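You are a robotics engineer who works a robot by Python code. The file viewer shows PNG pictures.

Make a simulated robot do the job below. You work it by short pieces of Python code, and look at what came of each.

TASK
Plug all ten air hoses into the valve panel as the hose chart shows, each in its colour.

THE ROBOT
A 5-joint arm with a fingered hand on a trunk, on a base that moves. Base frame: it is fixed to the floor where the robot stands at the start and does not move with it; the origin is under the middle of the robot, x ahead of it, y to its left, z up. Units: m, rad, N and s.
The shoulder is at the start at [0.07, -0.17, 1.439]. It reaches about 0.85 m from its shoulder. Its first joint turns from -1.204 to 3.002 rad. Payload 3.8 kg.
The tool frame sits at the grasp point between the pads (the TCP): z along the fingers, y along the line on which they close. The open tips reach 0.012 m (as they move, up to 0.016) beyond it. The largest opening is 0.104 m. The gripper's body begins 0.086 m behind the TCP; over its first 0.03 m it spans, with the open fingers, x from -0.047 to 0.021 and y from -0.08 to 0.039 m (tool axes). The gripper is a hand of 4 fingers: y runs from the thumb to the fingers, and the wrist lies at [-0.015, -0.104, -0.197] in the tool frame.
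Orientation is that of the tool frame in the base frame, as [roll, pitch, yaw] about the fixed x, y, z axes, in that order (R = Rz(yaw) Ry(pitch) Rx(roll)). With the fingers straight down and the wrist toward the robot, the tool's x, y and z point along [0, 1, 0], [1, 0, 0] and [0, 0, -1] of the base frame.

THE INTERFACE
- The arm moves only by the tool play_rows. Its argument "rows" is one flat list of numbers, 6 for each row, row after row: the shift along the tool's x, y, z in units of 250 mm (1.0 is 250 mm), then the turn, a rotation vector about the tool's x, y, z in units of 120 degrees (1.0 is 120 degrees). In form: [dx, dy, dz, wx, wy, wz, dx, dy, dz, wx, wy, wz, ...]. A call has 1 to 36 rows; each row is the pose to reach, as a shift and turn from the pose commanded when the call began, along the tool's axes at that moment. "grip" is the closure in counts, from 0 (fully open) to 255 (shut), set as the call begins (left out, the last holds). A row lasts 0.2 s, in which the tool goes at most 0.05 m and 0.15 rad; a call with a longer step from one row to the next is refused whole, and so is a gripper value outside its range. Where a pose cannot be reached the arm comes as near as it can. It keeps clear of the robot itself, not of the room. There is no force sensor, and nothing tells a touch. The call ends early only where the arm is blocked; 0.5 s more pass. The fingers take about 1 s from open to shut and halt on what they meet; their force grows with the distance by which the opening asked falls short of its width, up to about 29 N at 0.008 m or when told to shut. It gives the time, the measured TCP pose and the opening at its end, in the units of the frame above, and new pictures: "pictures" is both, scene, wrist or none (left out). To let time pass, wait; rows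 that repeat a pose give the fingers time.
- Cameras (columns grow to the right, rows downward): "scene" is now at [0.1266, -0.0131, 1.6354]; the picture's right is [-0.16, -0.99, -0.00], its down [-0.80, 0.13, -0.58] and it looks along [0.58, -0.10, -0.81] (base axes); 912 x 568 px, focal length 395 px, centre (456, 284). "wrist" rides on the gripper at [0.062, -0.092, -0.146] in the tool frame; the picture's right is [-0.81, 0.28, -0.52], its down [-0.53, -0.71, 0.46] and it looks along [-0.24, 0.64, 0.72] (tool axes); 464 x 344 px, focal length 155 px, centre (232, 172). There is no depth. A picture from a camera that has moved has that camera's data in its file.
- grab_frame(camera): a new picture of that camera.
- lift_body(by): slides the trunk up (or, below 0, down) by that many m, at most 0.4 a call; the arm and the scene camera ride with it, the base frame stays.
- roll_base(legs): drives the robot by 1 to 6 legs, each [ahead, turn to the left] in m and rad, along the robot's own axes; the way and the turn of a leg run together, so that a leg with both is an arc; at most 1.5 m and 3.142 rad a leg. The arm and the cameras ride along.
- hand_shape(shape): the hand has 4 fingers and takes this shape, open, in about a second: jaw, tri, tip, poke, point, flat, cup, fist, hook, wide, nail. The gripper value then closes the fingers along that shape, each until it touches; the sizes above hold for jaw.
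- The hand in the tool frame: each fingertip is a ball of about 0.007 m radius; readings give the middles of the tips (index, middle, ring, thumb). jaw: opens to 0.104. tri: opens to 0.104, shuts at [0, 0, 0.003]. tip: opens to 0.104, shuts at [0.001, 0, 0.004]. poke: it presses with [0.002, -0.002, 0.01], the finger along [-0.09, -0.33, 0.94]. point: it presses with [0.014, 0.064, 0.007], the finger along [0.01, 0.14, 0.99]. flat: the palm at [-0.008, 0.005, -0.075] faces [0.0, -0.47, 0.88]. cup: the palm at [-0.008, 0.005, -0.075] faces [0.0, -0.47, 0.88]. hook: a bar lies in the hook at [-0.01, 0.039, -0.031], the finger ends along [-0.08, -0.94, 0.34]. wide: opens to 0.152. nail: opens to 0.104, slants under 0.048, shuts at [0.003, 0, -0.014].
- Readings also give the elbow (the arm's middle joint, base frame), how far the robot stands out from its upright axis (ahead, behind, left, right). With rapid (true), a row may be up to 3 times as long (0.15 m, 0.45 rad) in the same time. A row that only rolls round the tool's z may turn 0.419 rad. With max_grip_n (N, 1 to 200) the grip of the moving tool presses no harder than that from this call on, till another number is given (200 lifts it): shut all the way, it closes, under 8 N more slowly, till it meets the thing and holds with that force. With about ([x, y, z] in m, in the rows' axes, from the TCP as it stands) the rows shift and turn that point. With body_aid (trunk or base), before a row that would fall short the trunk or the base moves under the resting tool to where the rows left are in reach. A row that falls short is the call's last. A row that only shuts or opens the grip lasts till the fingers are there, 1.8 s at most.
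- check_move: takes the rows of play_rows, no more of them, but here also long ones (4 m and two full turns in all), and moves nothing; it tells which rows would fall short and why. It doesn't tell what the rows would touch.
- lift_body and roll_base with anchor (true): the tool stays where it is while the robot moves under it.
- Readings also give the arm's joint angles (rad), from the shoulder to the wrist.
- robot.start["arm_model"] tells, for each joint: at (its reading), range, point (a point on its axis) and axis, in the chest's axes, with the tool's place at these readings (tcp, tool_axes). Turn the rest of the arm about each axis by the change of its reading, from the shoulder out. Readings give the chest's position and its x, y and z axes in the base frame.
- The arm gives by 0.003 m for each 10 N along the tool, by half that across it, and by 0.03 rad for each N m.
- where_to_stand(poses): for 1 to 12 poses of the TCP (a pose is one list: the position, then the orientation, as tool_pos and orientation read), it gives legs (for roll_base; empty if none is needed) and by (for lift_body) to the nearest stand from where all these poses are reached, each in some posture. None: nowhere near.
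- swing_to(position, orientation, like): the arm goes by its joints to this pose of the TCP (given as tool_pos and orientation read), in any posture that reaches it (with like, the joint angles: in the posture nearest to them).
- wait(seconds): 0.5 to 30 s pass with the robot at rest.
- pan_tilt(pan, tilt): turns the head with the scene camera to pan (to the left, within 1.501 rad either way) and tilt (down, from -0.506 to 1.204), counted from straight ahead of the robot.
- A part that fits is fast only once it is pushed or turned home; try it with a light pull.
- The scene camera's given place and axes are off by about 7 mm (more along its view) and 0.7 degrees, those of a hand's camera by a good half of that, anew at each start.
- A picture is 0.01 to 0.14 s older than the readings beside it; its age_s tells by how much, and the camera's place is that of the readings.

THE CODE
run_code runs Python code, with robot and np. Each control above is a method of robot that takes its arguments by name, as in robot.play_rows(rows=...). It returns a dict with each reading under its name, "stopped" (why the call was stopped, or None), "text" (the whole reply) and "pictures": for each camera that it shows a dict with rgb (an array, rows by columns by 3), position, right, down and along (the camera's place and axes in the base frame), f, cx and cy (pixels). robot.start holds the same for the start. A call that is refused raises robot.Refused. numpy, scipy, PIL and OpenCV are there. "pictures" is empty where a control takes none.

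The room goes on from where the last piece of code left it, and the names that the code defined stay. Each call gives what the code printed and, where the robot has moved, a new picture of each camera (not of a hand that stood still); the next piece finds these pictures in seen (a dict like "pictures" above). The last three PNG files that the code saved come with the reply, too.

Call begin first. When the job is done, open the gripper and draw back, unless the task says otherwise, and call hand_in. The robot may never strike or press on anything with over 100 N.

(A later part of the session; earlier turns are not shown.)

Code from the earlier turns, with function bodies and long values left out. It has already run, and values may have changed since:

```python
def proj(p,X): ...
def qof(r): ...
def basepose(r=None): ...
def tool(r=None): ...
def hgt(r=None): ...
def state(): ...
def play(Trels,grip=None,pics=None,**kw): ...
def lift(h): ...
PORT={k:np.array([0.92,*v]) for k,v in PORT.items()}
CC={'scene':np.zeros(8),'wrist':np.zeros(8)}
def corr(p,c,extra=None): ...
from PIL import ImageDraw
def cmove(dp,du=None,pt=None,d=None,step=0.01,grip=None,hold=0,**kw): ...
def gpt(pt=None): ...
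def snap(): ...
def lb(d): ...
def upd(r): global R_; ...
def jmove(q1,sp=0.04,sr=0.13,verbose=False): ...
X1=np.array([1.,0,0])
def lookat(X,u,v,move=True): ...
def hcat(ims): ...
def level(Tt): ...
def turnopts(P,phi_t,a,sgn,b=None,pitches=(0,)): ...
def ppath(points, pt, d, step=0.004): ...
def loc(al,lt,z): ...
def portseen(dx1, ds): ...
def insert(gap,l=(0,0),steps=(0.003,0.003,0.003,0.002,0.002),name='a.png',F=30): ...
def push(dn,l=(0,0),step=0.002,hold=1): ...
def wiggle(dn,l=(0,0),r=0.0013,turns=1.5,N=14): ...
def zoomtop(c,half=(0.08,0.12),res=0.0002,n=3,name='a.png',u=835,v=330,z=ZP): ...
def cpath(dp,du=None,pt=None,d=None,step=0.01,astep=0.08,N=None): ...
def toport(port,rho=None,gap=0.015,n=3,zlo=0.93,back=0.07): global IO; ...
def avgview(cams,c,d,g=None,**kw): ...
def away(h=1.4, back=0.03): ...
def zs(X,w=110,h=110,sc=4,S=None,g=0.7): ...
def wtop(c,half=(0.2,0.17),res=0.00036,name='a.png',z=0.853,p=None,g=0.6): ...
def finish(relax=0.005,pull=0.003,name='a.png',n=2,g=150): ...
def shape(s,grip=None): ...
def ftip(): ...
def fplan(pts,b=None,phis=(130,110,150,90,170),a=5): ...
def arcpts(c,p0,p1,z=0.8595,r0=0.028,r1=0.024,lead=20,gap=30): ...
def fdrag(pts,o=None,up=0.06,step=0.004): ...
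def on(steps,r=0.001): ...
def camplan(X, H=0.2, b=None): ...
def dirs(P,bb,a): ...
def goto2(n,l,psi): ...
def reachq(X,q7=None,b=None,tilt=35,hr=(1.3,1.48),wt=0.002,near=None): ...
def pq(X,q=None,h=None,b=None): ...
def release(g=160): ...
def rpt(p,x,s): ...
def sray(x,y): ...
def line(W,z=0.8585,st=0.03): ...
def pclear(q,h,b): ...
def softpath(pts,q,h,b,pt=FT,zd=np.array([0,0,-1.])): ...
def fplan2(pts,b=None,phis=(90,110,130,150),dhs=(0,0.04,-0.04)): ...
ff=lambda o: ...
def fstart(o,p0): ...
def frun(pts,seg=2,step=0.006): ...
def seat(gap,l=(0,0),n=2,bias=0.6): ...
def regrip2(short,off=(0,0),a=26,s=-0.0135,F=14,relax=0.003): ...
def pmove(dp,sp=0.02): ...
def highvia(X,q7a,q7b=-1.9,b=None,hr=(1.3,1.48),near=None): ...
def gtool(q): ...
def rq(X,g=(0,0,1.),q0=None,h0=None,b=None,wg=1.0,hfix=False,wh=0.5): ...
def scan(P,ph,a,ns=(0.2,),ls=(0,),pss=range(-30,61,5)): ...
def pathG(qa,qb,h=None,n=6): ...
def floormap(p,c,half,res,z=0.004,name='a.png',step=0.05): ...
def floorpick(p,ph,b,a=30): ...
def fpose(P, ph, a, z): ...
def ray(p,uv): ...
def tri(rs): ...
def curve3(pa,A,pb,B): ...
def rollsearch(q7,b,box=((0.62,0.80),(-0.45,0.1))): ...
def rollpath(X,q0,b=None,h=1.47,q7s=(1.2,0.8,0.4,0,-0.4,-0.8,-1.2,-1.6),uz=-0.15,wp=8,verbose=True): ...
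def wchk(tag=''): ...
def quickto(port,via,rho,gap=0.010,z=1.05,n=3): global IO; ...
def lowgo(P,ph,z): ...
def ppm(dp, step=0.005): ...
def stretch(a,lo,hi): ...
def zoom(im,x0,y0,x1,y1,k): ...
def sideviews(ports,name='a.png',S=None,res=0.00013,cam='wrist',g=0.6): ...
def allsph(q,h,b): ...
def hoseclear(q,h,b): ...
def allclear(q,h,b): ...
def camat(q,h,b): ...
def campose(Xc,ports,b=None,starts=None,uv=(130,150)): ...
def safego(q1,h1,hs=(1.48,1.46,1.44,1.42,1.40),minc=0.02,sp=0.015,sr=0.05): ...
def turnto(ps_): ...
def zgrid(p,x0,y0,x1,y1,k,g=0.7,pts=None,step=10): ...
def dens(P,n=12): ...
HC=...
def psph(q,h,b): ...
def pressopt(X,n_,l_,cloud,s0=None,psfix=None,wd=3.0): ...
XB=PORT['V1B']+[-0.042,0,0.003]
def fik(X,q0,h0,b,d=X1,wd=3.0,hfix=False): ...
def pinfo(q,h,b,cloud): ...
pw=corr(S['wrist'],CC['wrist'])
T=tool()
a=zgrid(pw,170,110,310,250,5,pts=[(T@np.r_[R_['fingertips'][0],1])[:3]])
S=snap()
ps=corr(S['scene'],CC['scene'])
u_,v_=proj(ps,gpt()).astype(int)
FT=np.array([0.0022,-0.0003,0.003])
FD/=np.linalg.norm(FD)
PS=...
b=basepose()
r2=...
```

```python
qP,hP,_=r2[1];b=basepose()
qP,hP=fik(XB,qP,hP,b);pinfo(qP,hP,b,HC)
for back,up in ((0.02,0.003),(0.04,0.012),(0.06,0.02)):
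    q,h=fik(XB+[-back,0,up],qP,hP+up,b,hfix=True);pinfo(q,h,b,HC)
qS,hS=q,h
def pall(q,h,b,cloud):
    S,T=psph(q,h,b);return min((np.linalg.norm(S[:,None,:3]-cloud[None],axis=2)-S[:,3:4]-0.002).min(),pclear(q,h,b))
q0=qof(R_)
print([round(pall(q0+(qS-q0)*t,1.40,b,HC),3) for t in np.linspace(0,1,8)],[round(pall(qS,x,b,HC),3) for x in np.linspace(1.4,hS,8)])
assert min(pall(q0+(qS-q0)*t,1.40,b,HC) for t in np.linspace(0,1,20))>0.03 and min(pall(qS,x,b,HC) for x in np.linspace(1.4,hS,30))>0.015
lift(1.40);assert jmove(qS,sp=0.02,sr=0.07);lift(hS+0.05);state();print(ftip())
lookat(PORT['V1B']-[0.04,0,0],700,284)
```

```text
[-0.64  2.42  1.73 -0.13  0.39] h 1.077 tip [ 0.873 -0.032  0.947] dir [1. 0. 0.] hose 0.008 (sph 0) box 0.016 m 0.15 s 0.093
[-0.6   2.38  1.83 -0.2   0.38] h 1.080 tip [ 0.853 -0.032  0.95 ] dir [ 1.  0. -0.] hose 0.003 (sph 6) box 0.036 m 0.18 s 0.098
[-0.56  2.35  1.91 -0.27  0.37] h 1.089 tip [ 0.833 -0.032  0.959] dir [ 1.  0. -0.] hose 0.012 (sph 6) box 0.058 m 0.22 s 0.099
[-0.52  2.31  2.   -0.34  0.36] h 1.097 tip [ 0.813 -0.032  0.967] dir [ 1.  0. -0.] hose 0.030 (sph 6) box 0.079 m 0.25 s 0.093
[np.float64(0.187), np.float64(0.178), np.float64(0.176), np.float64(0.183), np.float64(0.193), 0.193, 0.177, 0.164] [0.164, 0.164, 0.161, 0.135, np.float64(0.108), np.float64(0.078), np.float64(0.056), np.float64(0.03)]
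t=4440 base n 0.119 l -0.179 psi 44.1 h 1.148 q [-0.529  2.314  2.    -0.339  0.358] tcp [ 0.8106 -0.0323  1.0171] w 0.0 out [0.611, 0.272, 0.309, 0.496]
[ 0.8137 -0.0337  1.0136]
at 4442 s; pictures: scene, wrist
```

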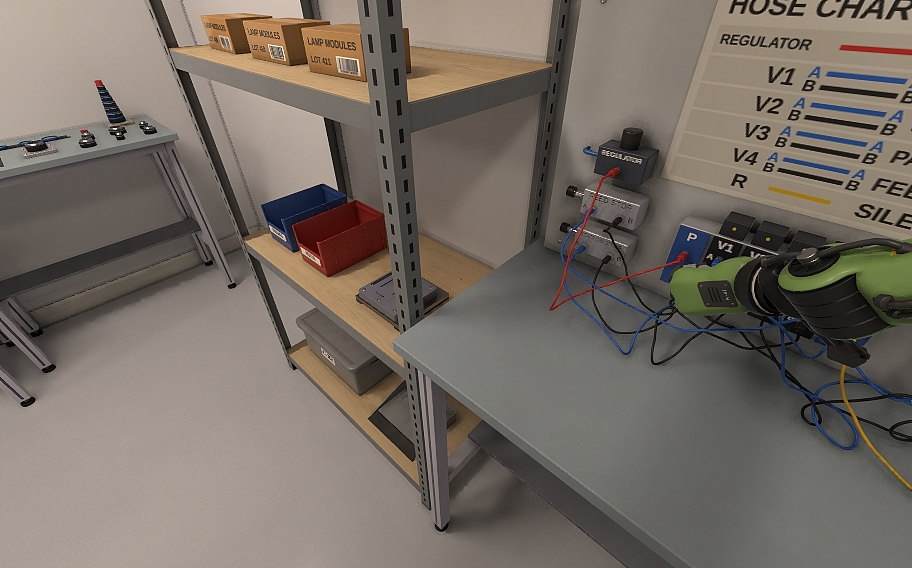

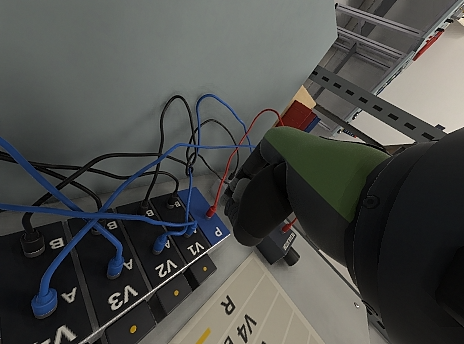

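```python
def pokeview(port,name='a.png',k=8,half=(55,45),S=None,others=(),g=0.55):
    S=S or snap();pw=corr(S['wrist'],CC['wrist']);P=PORT[port];u_,v_=proj(pw,P-[0.025,0,0]).astype(int)
    x0=max(0,u_-half[0]);y0=max(0,v_-half[1]);x1=min(464,u_+half[0]);y1=min(344,v_+half[1]);th=np.linspace(0,2*np.pi,20)
    pts=[]
    for p_ in (port,)+tuple(others):
        P=PORT[p_];pts+=[P+[-0.027,0,0]+0.006*np.c_[0*th,np.cos(th),np.sin(th)],P+[-0.008,0,0]+0.006*np.c_[0*th,np.cos(th),np.sin(th)],[P-[0.035,0,0]]]
    im=zgrid(pw,x0,y0,x1,y1,k,g=g,pts=np.vstack(pts));d=ImageDraw.Draw(im);f=ftip();u2,v2=proj(pw,f);r=0.007*pw['f']/((f-pw['position'])@pw['along'])*k
    d.ellipse([(u2-x0+.5)*k-r,(v2-y0+.5)*k-r,(u2-x0+.5)*k+r,(v2-y0+.5)*k+r],outline=(0,255,0))
    print('finger rel. port',np.round((f-PORT[port])*1e3,1),'tip',R_['fingertips'][0])
    if name: im.save(name)
    return np.array(im)
lb(0.966-ftip()[2]);state();pokeview('V1B',half=(70,50),others=('V2B','V1A','V2A'));
```

```text
t=4443 base n 0.119 l -0.179 psi 44.1 h 1.100 q [-0.524  2.306  2.    -0.337  0.349] tcp [ 0.8109 -0.0336  0.9702] w 0.0 out [0.611, 0.272, 0.309, 0.498]
finger rel. port [-101.2   -3.    23.1] tip [0.0033, -0.0001, 0.0036]
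at 4443 s; pictures: scene, wrist, a.png
```

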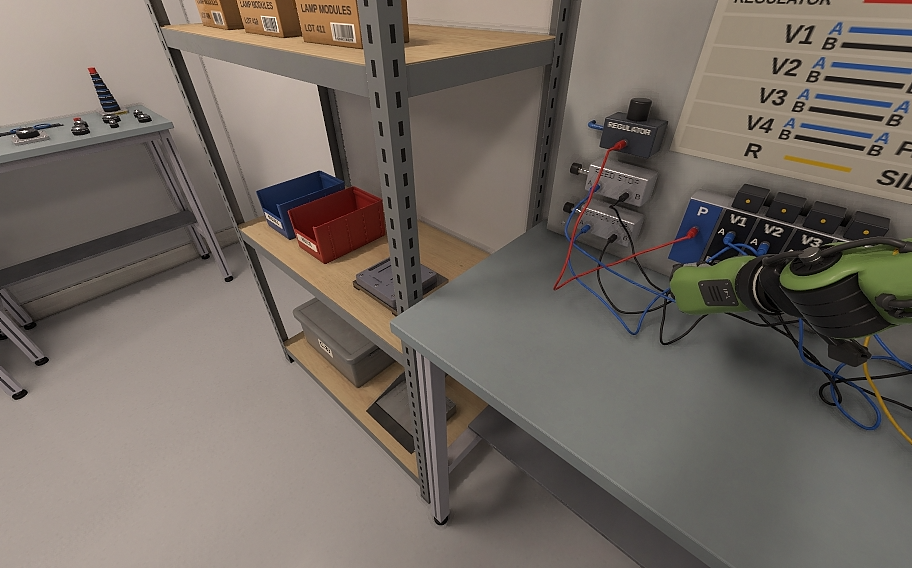

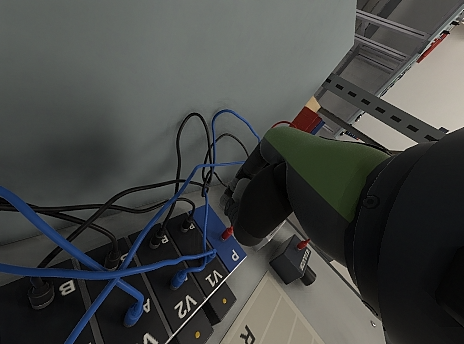

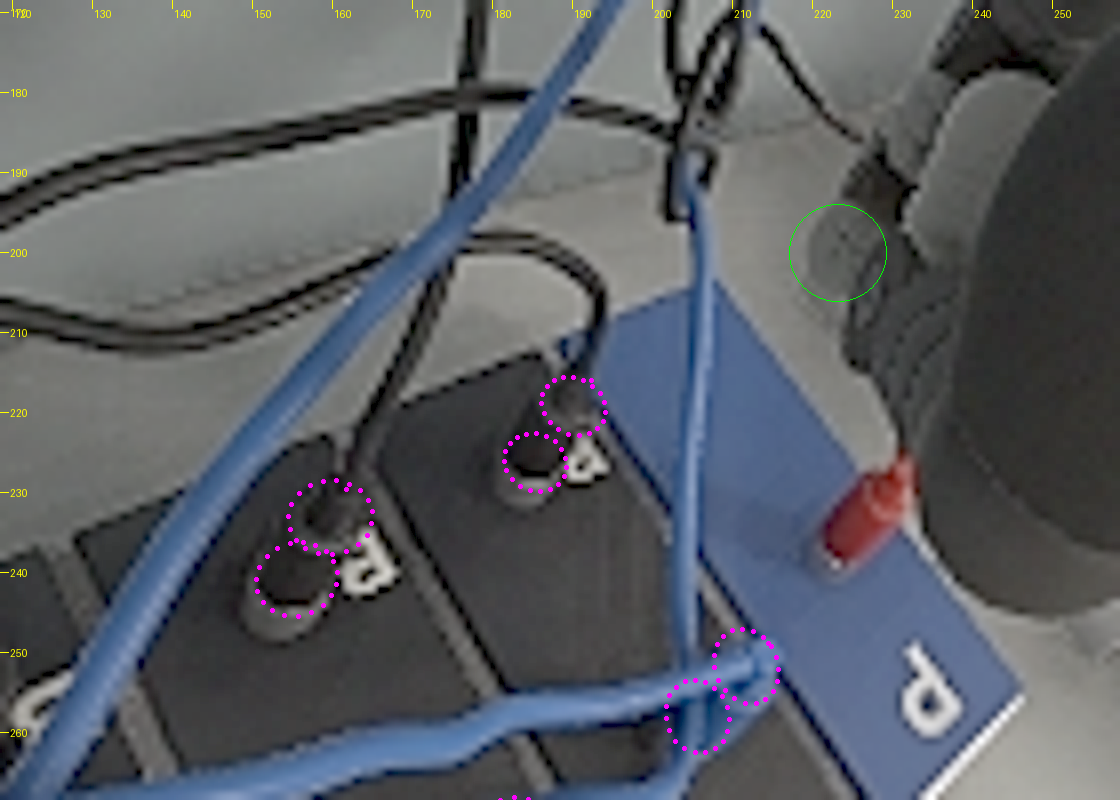

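```python
def fto(rel,port,step=0.005,du=True):
    T=tool();dp=PORT[port]+np.array(rel)*1e-3-gpt(FT);cmove(dp,(X1-T[:3,:3]@FD) if du else None,FT,FD,step=step,hold=1)
    print('FT rel',np.round((gpt(FT)-PORT[port])*1e3,1),'q',qof(R_),'h %.3f'%hgt(),'box %.3f'%pclear(qof(R_),hgt(),basepose()))
fto([-78,-1,15],'V1B');fto([-59,-1,6],'V1B');pokeview('V1B',half=(55,45),others=('V2B',),k=10);
```

```text
FT rel [-77.2  -1.   15.8] q [-0.599  2.375  1.888 -0.265  0.382] h 1.100 box 0.052
FT rel [-58.7  -0.4   4.6] q [-0.661  2.421  1.803 -0.215  0.387] h 1.100 box 0.033
finger rel. port [-58.3  -1.    3.5] tip [0.0033, -0.0001, 0.0036]
at 4446 s; pictures: scene, wrist, a.png
```

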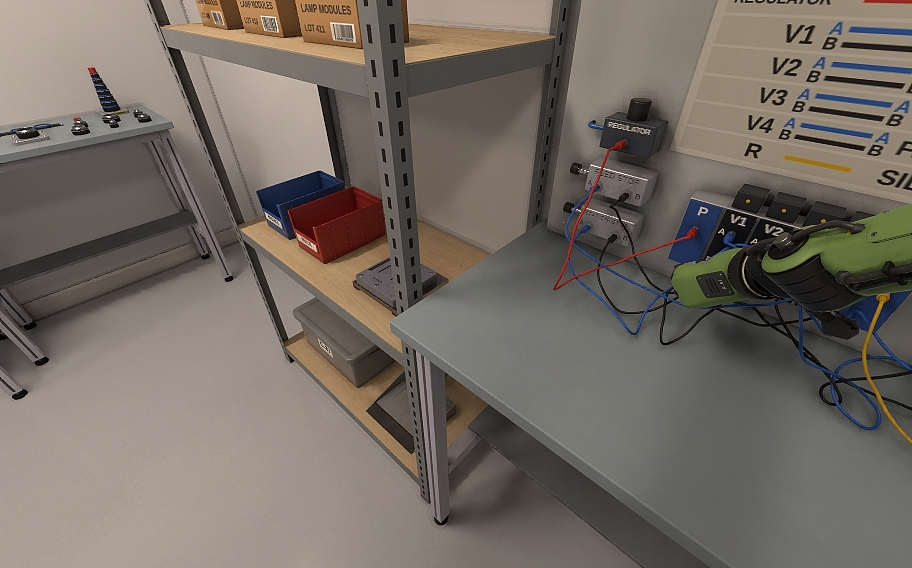

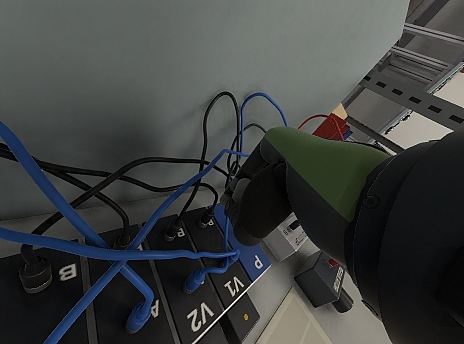

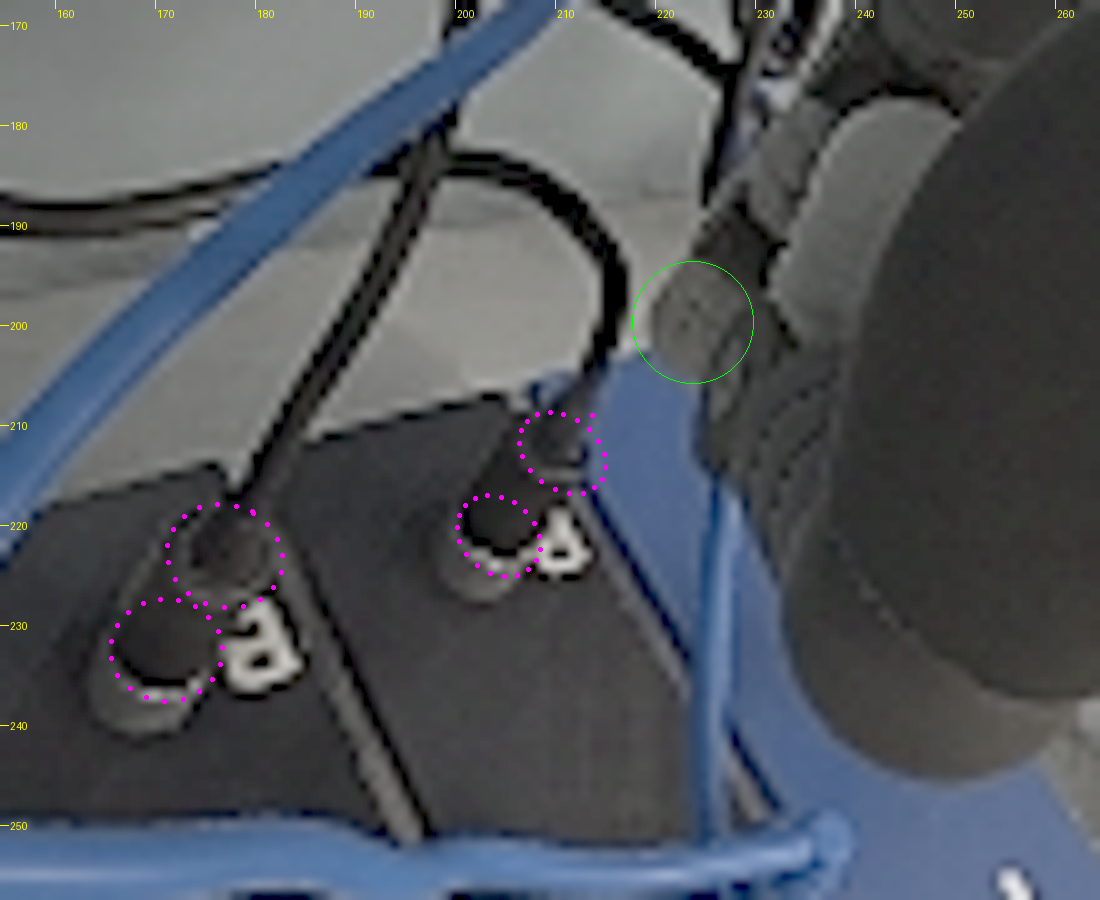

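```python
fto([-52,-1.5,2.0],'V1B',step=0.002);a=pokeview('V1B',None,half=(32,32),k=10)
fto([-46,-1.5,0.5],'V1B',step=0.002);b_=pokeview('V1B',None,half=(32,32),k=10);hcat([a,b_]).save('a.png')
```

```text
FT rel [-52.2  -1.1   4.1] q [-0.677  2.426  1.777 -0.195  0.387] h 1.100 box 0.027
finger rel. port [-51.8  -1.6   3. ] tip [0.0033, -0.0001, 0.0036]
FT rel [-48.   -1.2  -1. ] q [-0.7    2.442  1.751 -0.182  0.396] h 1.100 box 0.023
finger rel. port [-47.8  -0.1  -0.7] tip [0.0012, 0.0002, 0.0033]
at 4448 s; pictures: scene, wrist, a.png
```

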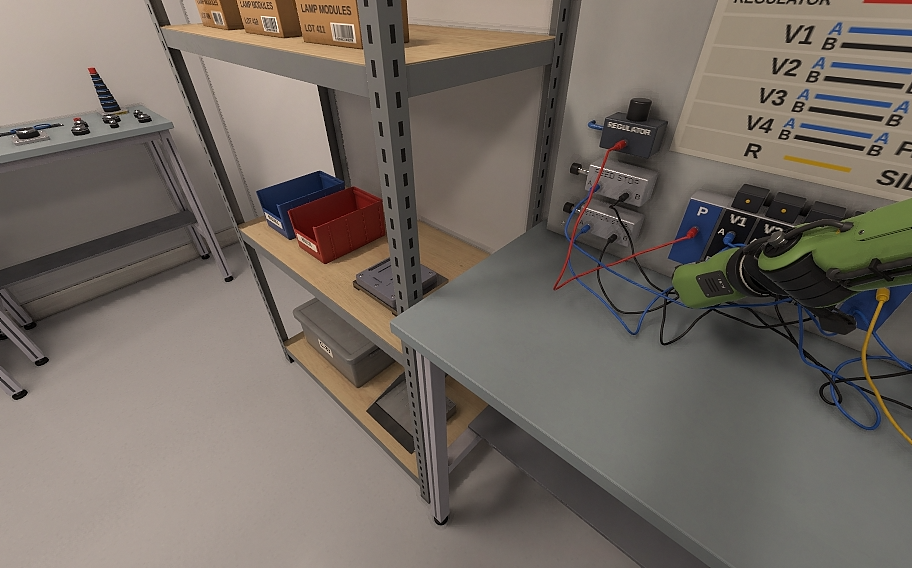

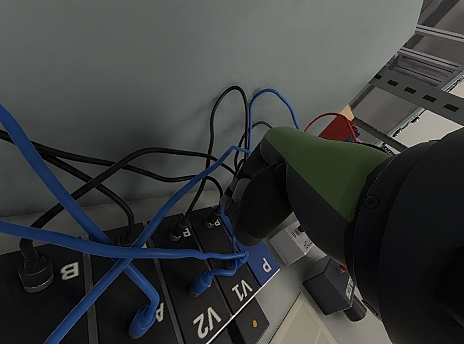

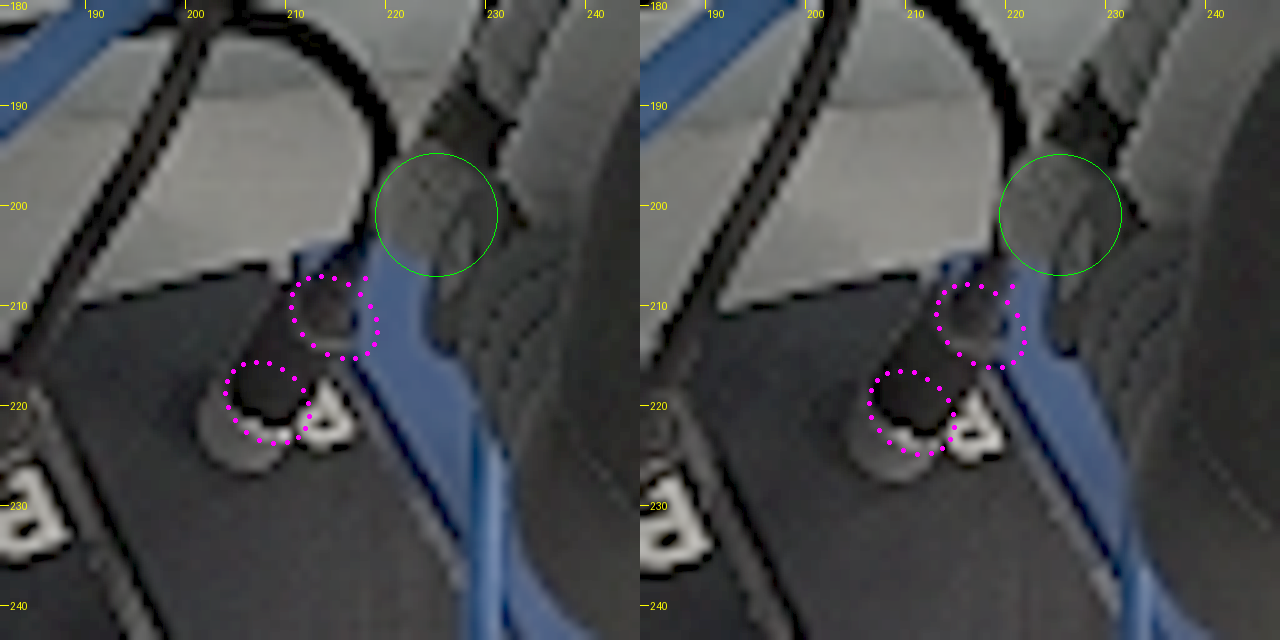

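```python
def fwig(dn,dl=0,dz=0,r=0.0006,turns=1.0,N=10):
    p0=gpt(FT);L=np.array([0,dl,dz])*1e-3;pts=[]
    for i in range(1,N+1):
        t=i/N;rr=r*min(1,4*t,4*(1-t));a=2*np.pi*turns*t
        pts.append(p0+L*min(1,3*t)+X1*dn*1e-3*t+rr*np.array([0,np.cos(a),np.sin(a)]))
    rel,qs=ppath(pts,FT,FD,step=0.01);r_=play(rel+[rel[-1]])
    print('press %.1f moved'%dn,np.round((gpt(FT)-p0)*1e3,1),'tip',R_['fingertips'][0],r_['stopped'])
fwig(4,-0.8,-0.8);a=pokeview('V1B',None,half=(30,32),k=10)
fwig(3);b_=pokeview('V1B',None,half=(30,32),k=10);hcat([a,b_]).save('a.png')
```

```text
press 4.0 moved [ 2.9 -0.4 -2.4] tip [0.0022, -0.0005, 0.0031] None
finger rel. port [-45.   -1.8  -3.3] tip [0.0022, -0.0005, 0.0031]
press 3.0 moved [ 3.1 -1.6  0.3] tip [0.0022, -0.0005, 0.0031] None
finger rel. port [-41.9  -3.4  -3. ] tip [0.0022, -0.0005, 0.0031]
at 4453 s; pictures: scene, wrist, a.png
```

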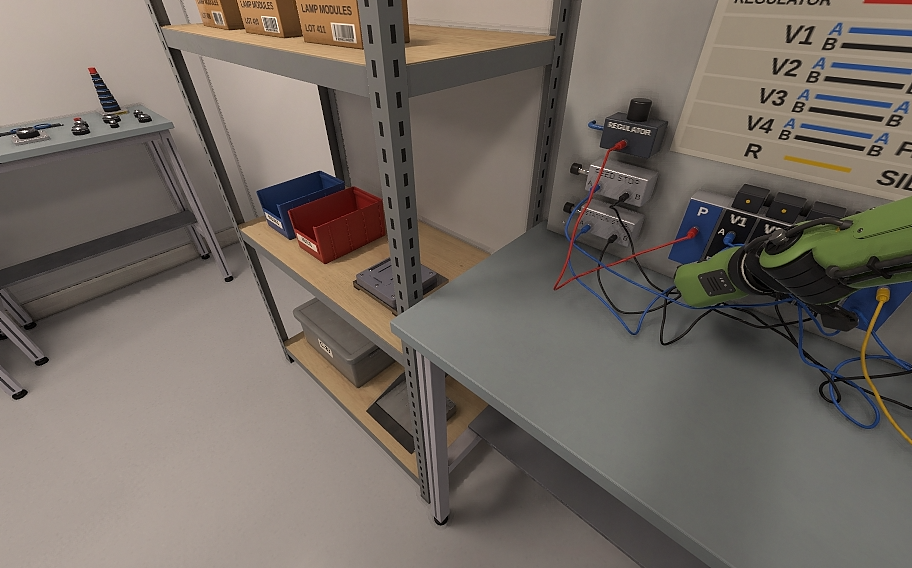

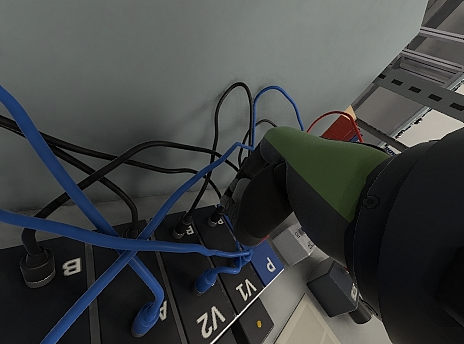

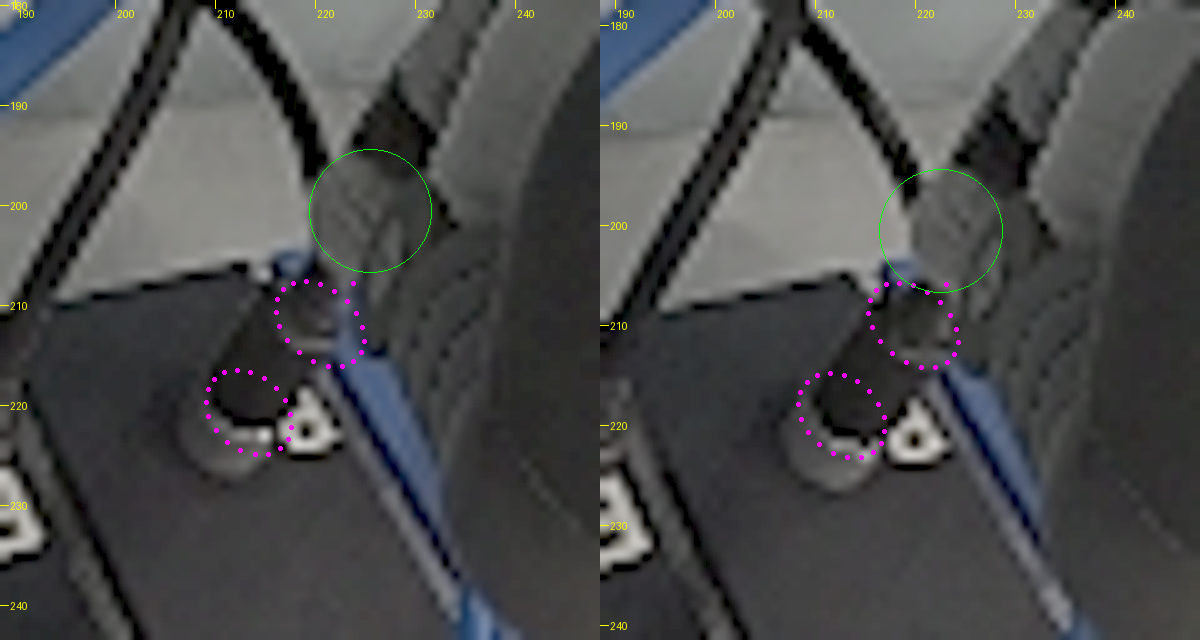

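```python
fwig(2.5,0.5,0.3);a=pokeview('V1B',None,half=(30,32),k=10)
fwig(2.5);b_=pokeview('V1B',None,half=(30,32),k=10);hcat([a,b_]).save('a.png')
```

```text
press 2.5 moved [0.2 3.1 0.7] tip [0.0025, 0.0002, 0.0029] None
finger rel. port [-42.1  -0.   -2.9] tip [0.0025, 0.0002, 0.0029]
press 2.5 moved [ 2.1  0.7 -0.9] tip [0.0043, -0.0068, -0.0002] None
finger rel. port [-40.8  -5.7   0.7] tip [0.0043, -0.0068, -0.0002]
at 4458 s; pictures: scene, wrist, a.png
```

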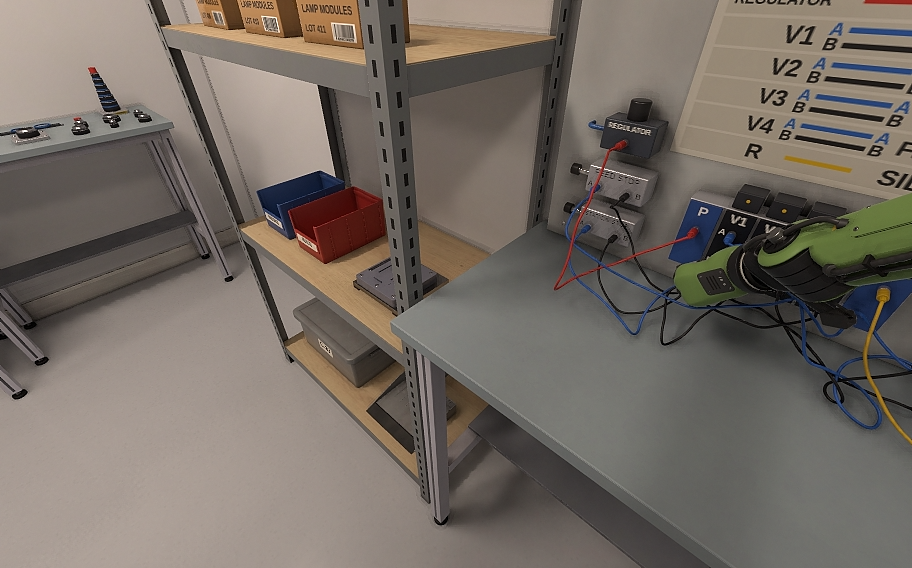

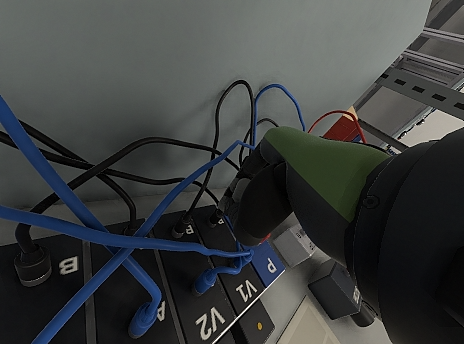

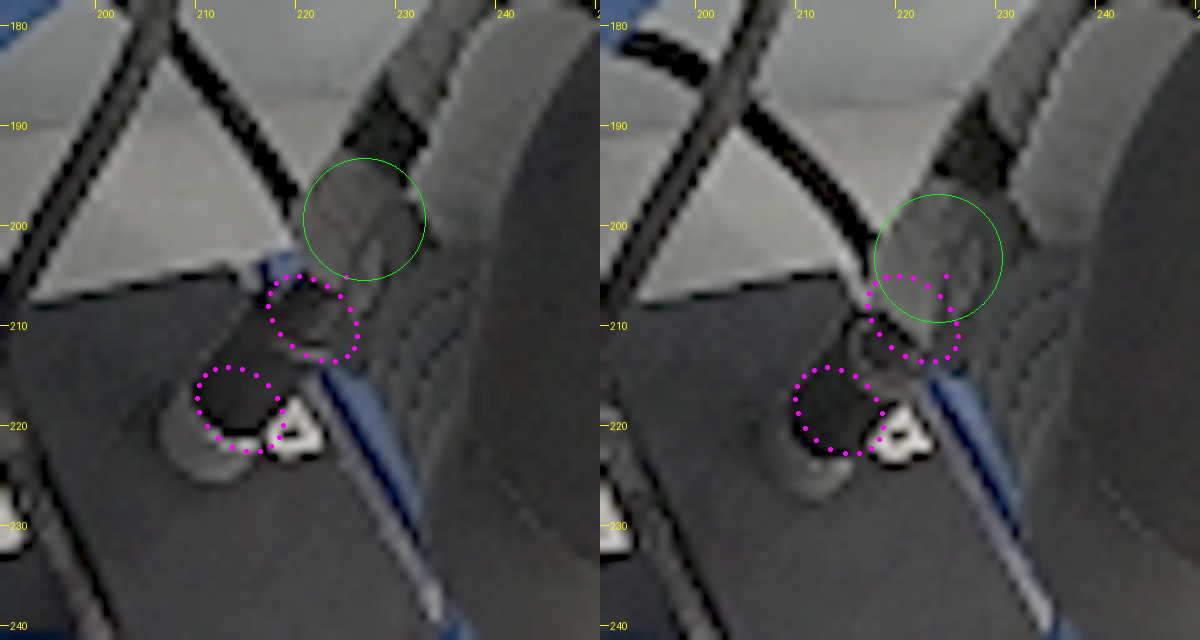

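```python
cmove([-0.006,0,0],None,FT,FD,step=0.002,hold=1);a=pokeview('V1B',None,half=(30,32),k=10)
cmove([-0.012,0,0.003],None,FT,FD,step=0.003,hold=1);b_=pokeview('V1B',None,half=(30,32),k=10);hcat([a,b_]).save('a.png')
```

```text
finger rel. port [-44.2  -7.3   1.7] tip [0.0043, -0.0068, -0.0002]
finger rel. port [-53.6  -2.1   0.8] tip [0.0019, -0.0008, 0.0022]
at 4461 s; pictures: scene, wrist, a.png
```

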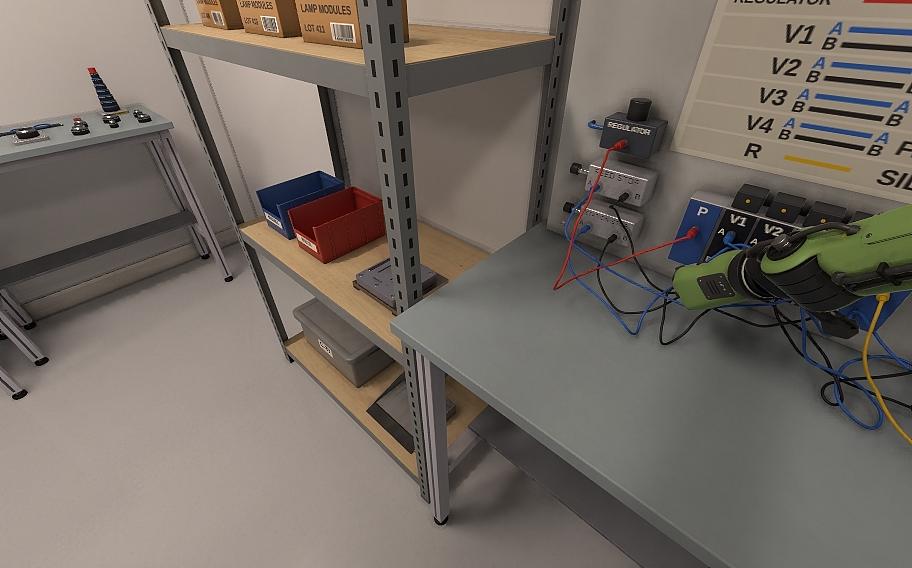

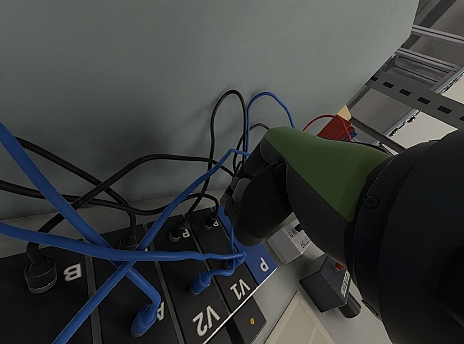

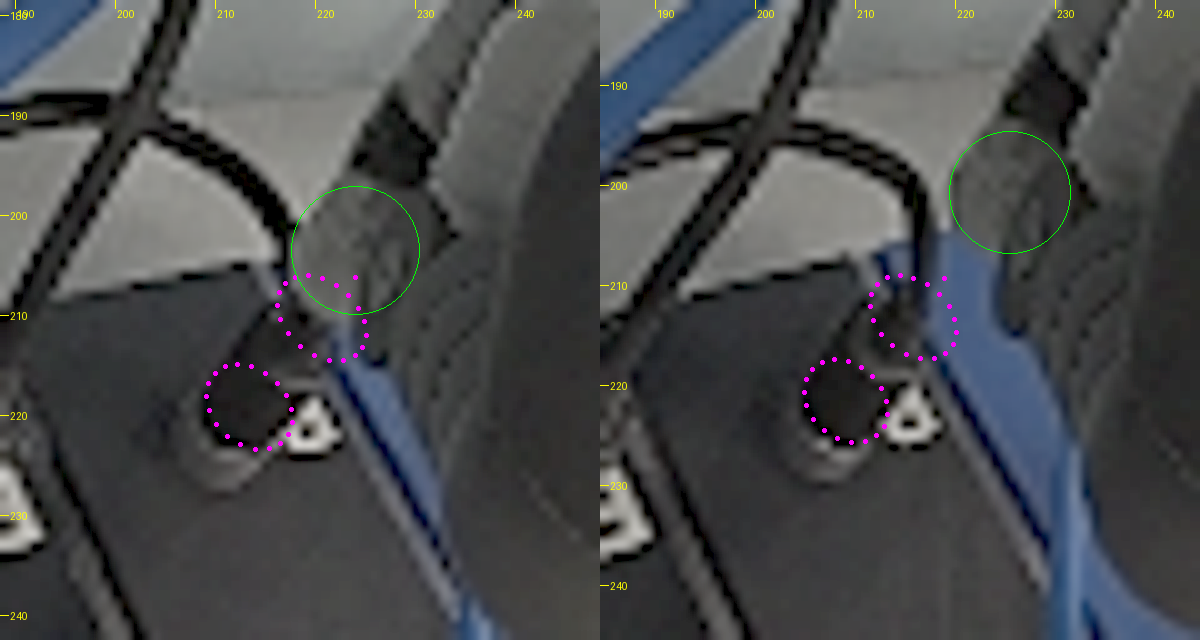

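```python
fto([-75,-1,14],'V1B');fto([-100,-1,24],'V1B');lift(1.30);b=basepose()
C=campose(np.array([0.885,-0.14,1.14]),['V1A','V1B','V2A','V2B','P'],starts=[np.r_[qof(R_),1.3],[-0.78,2.31,1.57,1.05,-0.87,1.285],[-0.6,2.0,1.4,0.8,-0.7,1.29]])
if safego(*C,hs=(1.36,1.42,1.46)):
    S=snap();a=sideviews(['V2A','V1A','P','V2B','V1B'],'a.png',S,g=0.5,res=0.00011)
```

```text
FT rel [-76.   -1.5  15. ] q [-0.599  2.375  1.885 -0.264  0.379] h 1.100 box 0.052
FT rel [-97.3  -0.6  23.4] q [-0.536  2.323  1.986 -0.333  0.365] h 1.100 box 0.076
cost 0.22 [-0.96  2.37  1.13  1.4  -1.16] h 1.274 cam [ 0.882 -0.159  1.173] clear 0.034 tcp [ 0.755 -0.088  1.073] [[35.0, 186.0], [50.0, 158.0], [45.0, 139.0], [59.0, 119.0], [30.0, 221.0]]
via h 1.36 c 0.034
t=4478 base n 0.119 l -0.178 psi 44.1 h 1.275 q [-0.958  2.372  1.124  1.396 -1.161] tcp [ 0.7552 -0.0867  1.0743] w 0.0 out [0.585, 0.272, 0.309, 0.571]
cam [ 0.883 -0.16   1.175]
at 4478 s; pictures: scene, wrist, a.png
```

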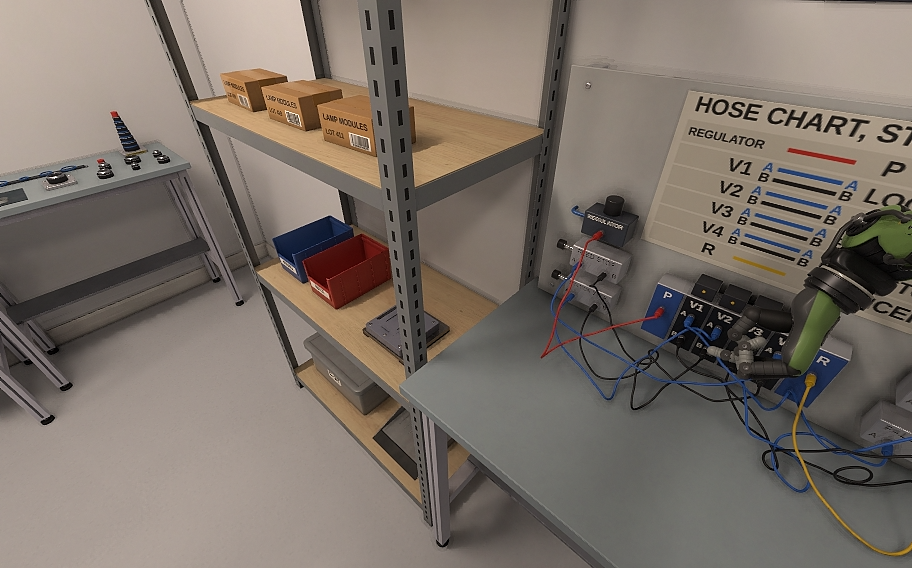

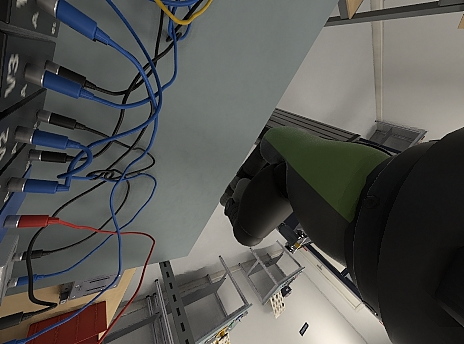

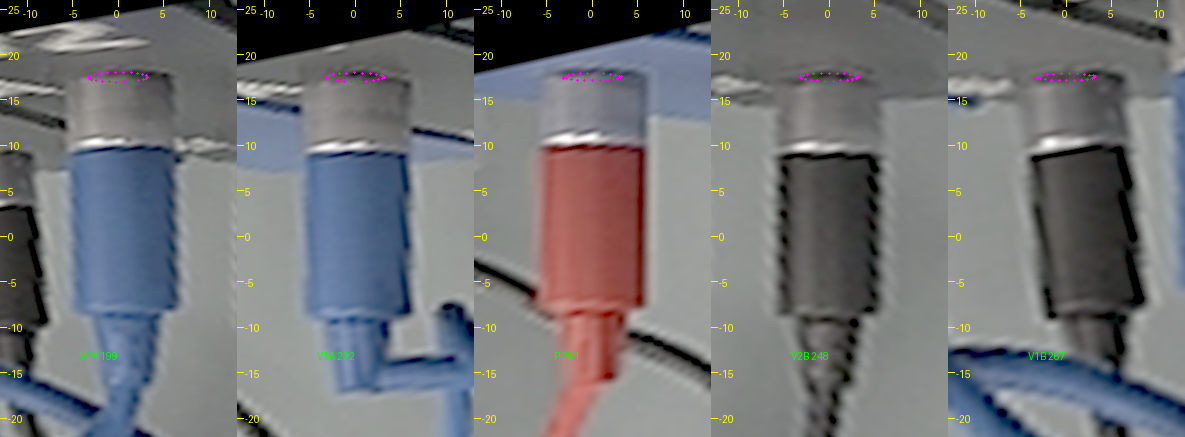

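```python
b=basepose()
qA,hA=fik(PORT['V1B']+[-0.034,-0.010,0.008],qP,1.105,b,hfix=True);pinfo(qA,hA,b,HC)
qS,hS=fik(PORT['V1B']+[-0.100,-0.008,0.026],qA,1.105,b,hfix=True);pinfo(qS,hS,b,HC)
assert safego(qS,1.30,hs=(1.36,1.42));lift(1.16);lift(hS)
fto([-75,-10,17],'V1B');fto([-52,-13,10],'V1B');a=pokeview('V1B',None,half=(30,32),k=10)
fto([-40,-13,10],'V1B',step=0.003);b_=pokeview('V1B',None,half=(30,32),k=10);hcat([a,b_]).save('a.png')
```

```text
[-0.7   2.41  1.7  -0.13  0.36] h 1.105 tip [ 0.881 -0.042  0.952] dir [ 1. -0. -0.] hose 0.009 (sph 7) box 0.011 m 0.16 s 0.095
[-0.52  2.26  2.   -0.34  0.31] h 1.105 tip [ 0.815 -0.04   0.97 ] dir [ 1.  0. -0.] hose 0.024 (sph 0) box 0.078 m 0.31 s 0.091
via h 1.36 c 0.035
t=4490 base n 0.119 l -0.179 psi 44.1 h 1.298 q [-0.511  2.257  2.002 -0.333  0.314] tcp [ 0.8132 -0.0406  1.1678] w 0.0 out [0.607, 0.272, 0.309, 0.509]
FT rel [-73.6 -11.3  15.8] q [-0.585  2.313  1.888 -0.258  0.326] h 1.104 box 0.051
FT rel [-52.2 -13.4  10.1] q [-0.641  2.354  1.794 -0.195  0.332] h 1.104 box 0.030
finger rel. port [-52.4 -13.1   8.9] tip [0.0029, 0.0007, 0.0032]
FT rel [-38.9 -12.9  10.2] q [-0.67   2.382  1.735 -0.15   0.349] h 1.104 box 0.019
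finger rel. port [-39.1 -12.7   9. ] tip [0.0029, 0.0007, 0.0032]
at 4497 s; pictures: scene, wrist, a.png
```

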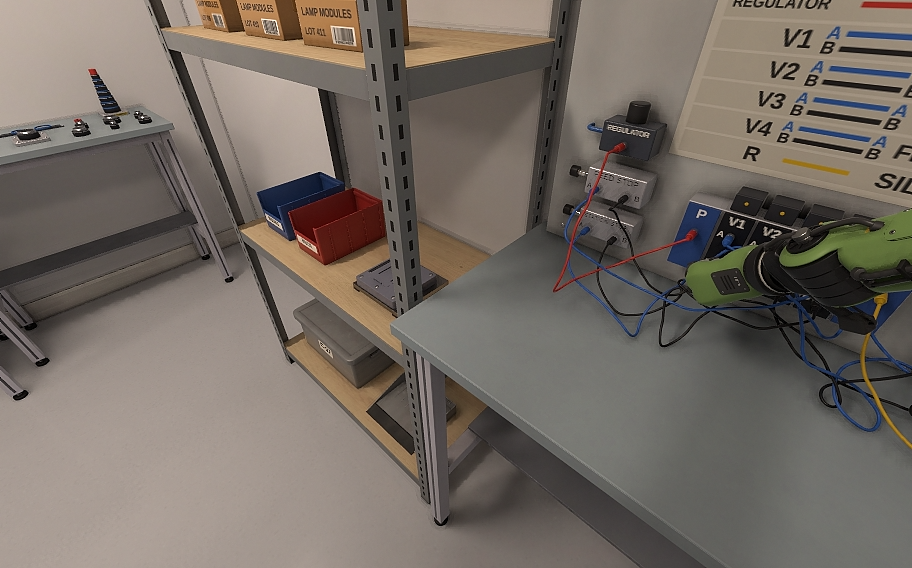

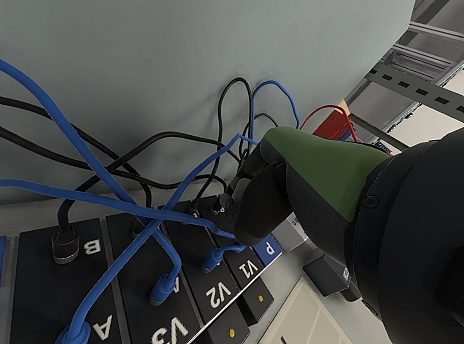

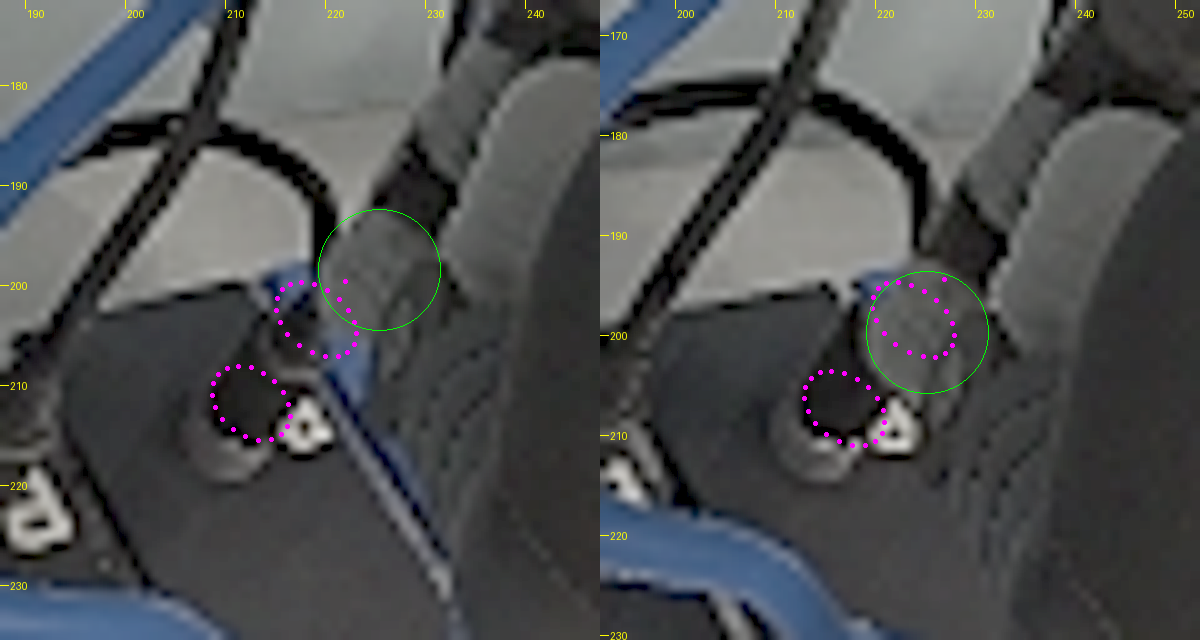

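```python
fwig(3.5,2.5,-2.5,r=0.0);a=pokeview('V1B',None,half=(22,30),k=9)
fwig(1.5,3.5,-3.0,r=0.0);b_=pokeview('V1B',None,half=(22,30),k=9)
fto([-42,-11,8],'V1B',step=0.003);fto([-58,-6,6],'V1B',step=0.004);c_=pokeview('V1B',None,half=(22,30),k=9);hcat([a,b_,c_]).save('a.png')
```

```text
press 3.5 moved [ 3.1  2.3 -3.2] tip [0.0029, 0.0007, 0.0032] None
finger rel. port [-36.  -10.4   5.8] tip [0.0029, 0.0007, 0.0032]
press 1.5 moved [ 1.1  4.1 -2.6] tip [0.0014, -0.0004, 0.0035] None
finger rel. port [-34.1  -5.9   4.9] tip [0.0014, -0.0004, 0.0035]
FT rel [-41.9 -12.4   8.3] q [-0.674  2.388  1.74  -0.154  0.349] h 1.104 box 0.020
FT rel [-58.5  -4.1   6.5] q [-0.661  2.403  1.806 -0.213  0.367] h 1.104 box 0.034
finger rel. port [-57.9  -3.5   7. ] tip [0.0014, -0.0004, 0.0035]
at 4505 s; pictures: scene, wrist, a.png
```

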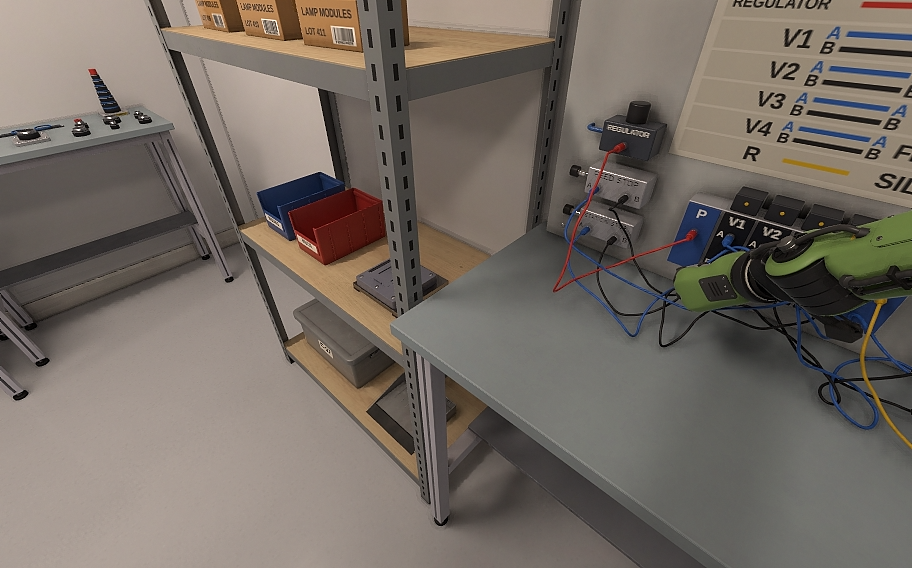

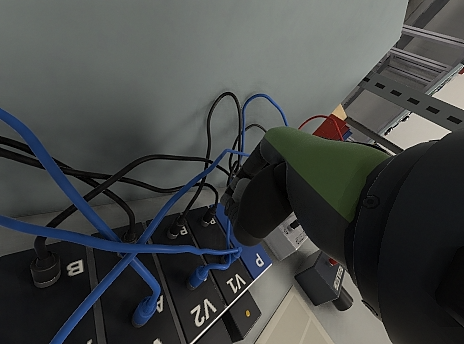

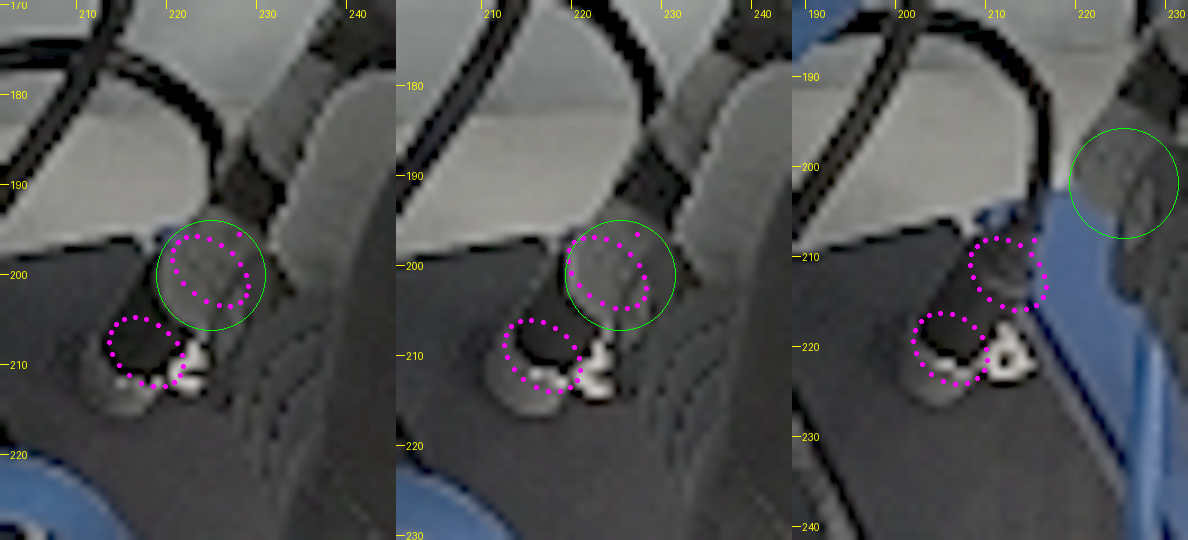

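```python
CT=C
def topview(ports=('V2A','V1A','P','V2B','V1B'),name='a.png'):
    lift(1.30);assert safego(*CT,hs=(1.36,1.42,1.46),sp=0.02,sr=0.07)
    S=snap();return sideviews(list(ports),name,S,g=0.5,res=0.00011)
fto([-75,-3,14],'V1B');fto([-100,-3,24],'V1B');qS=qof(R_).copy();hS=hgt();topview();
```

```text
FT rel [-74.5  -4.1  13.5] q [-0.613  2.367  1.883 -0.272  0.361] h 1.104 box 0.050
FT rel [-98.5  -5.   22.7] q [-0.539  2.311  1.991 -0.339  0.353] h 1.104 box 0.077
via h 1.36 c 0.034
t=4519 base n 0.121 l -0.179 psi 44.1 h 1.273 q [-0.956  2.37   1.127  1.395 -1.161] tcp [ 0.7542 -0.0879  1.0717] w 0.0 out [0.585, 0.272, 0.309, 0.572]
cam [ 0.881 -0.16   1.173]
at 4519 s; pictures: scene, wrist, a.png
```

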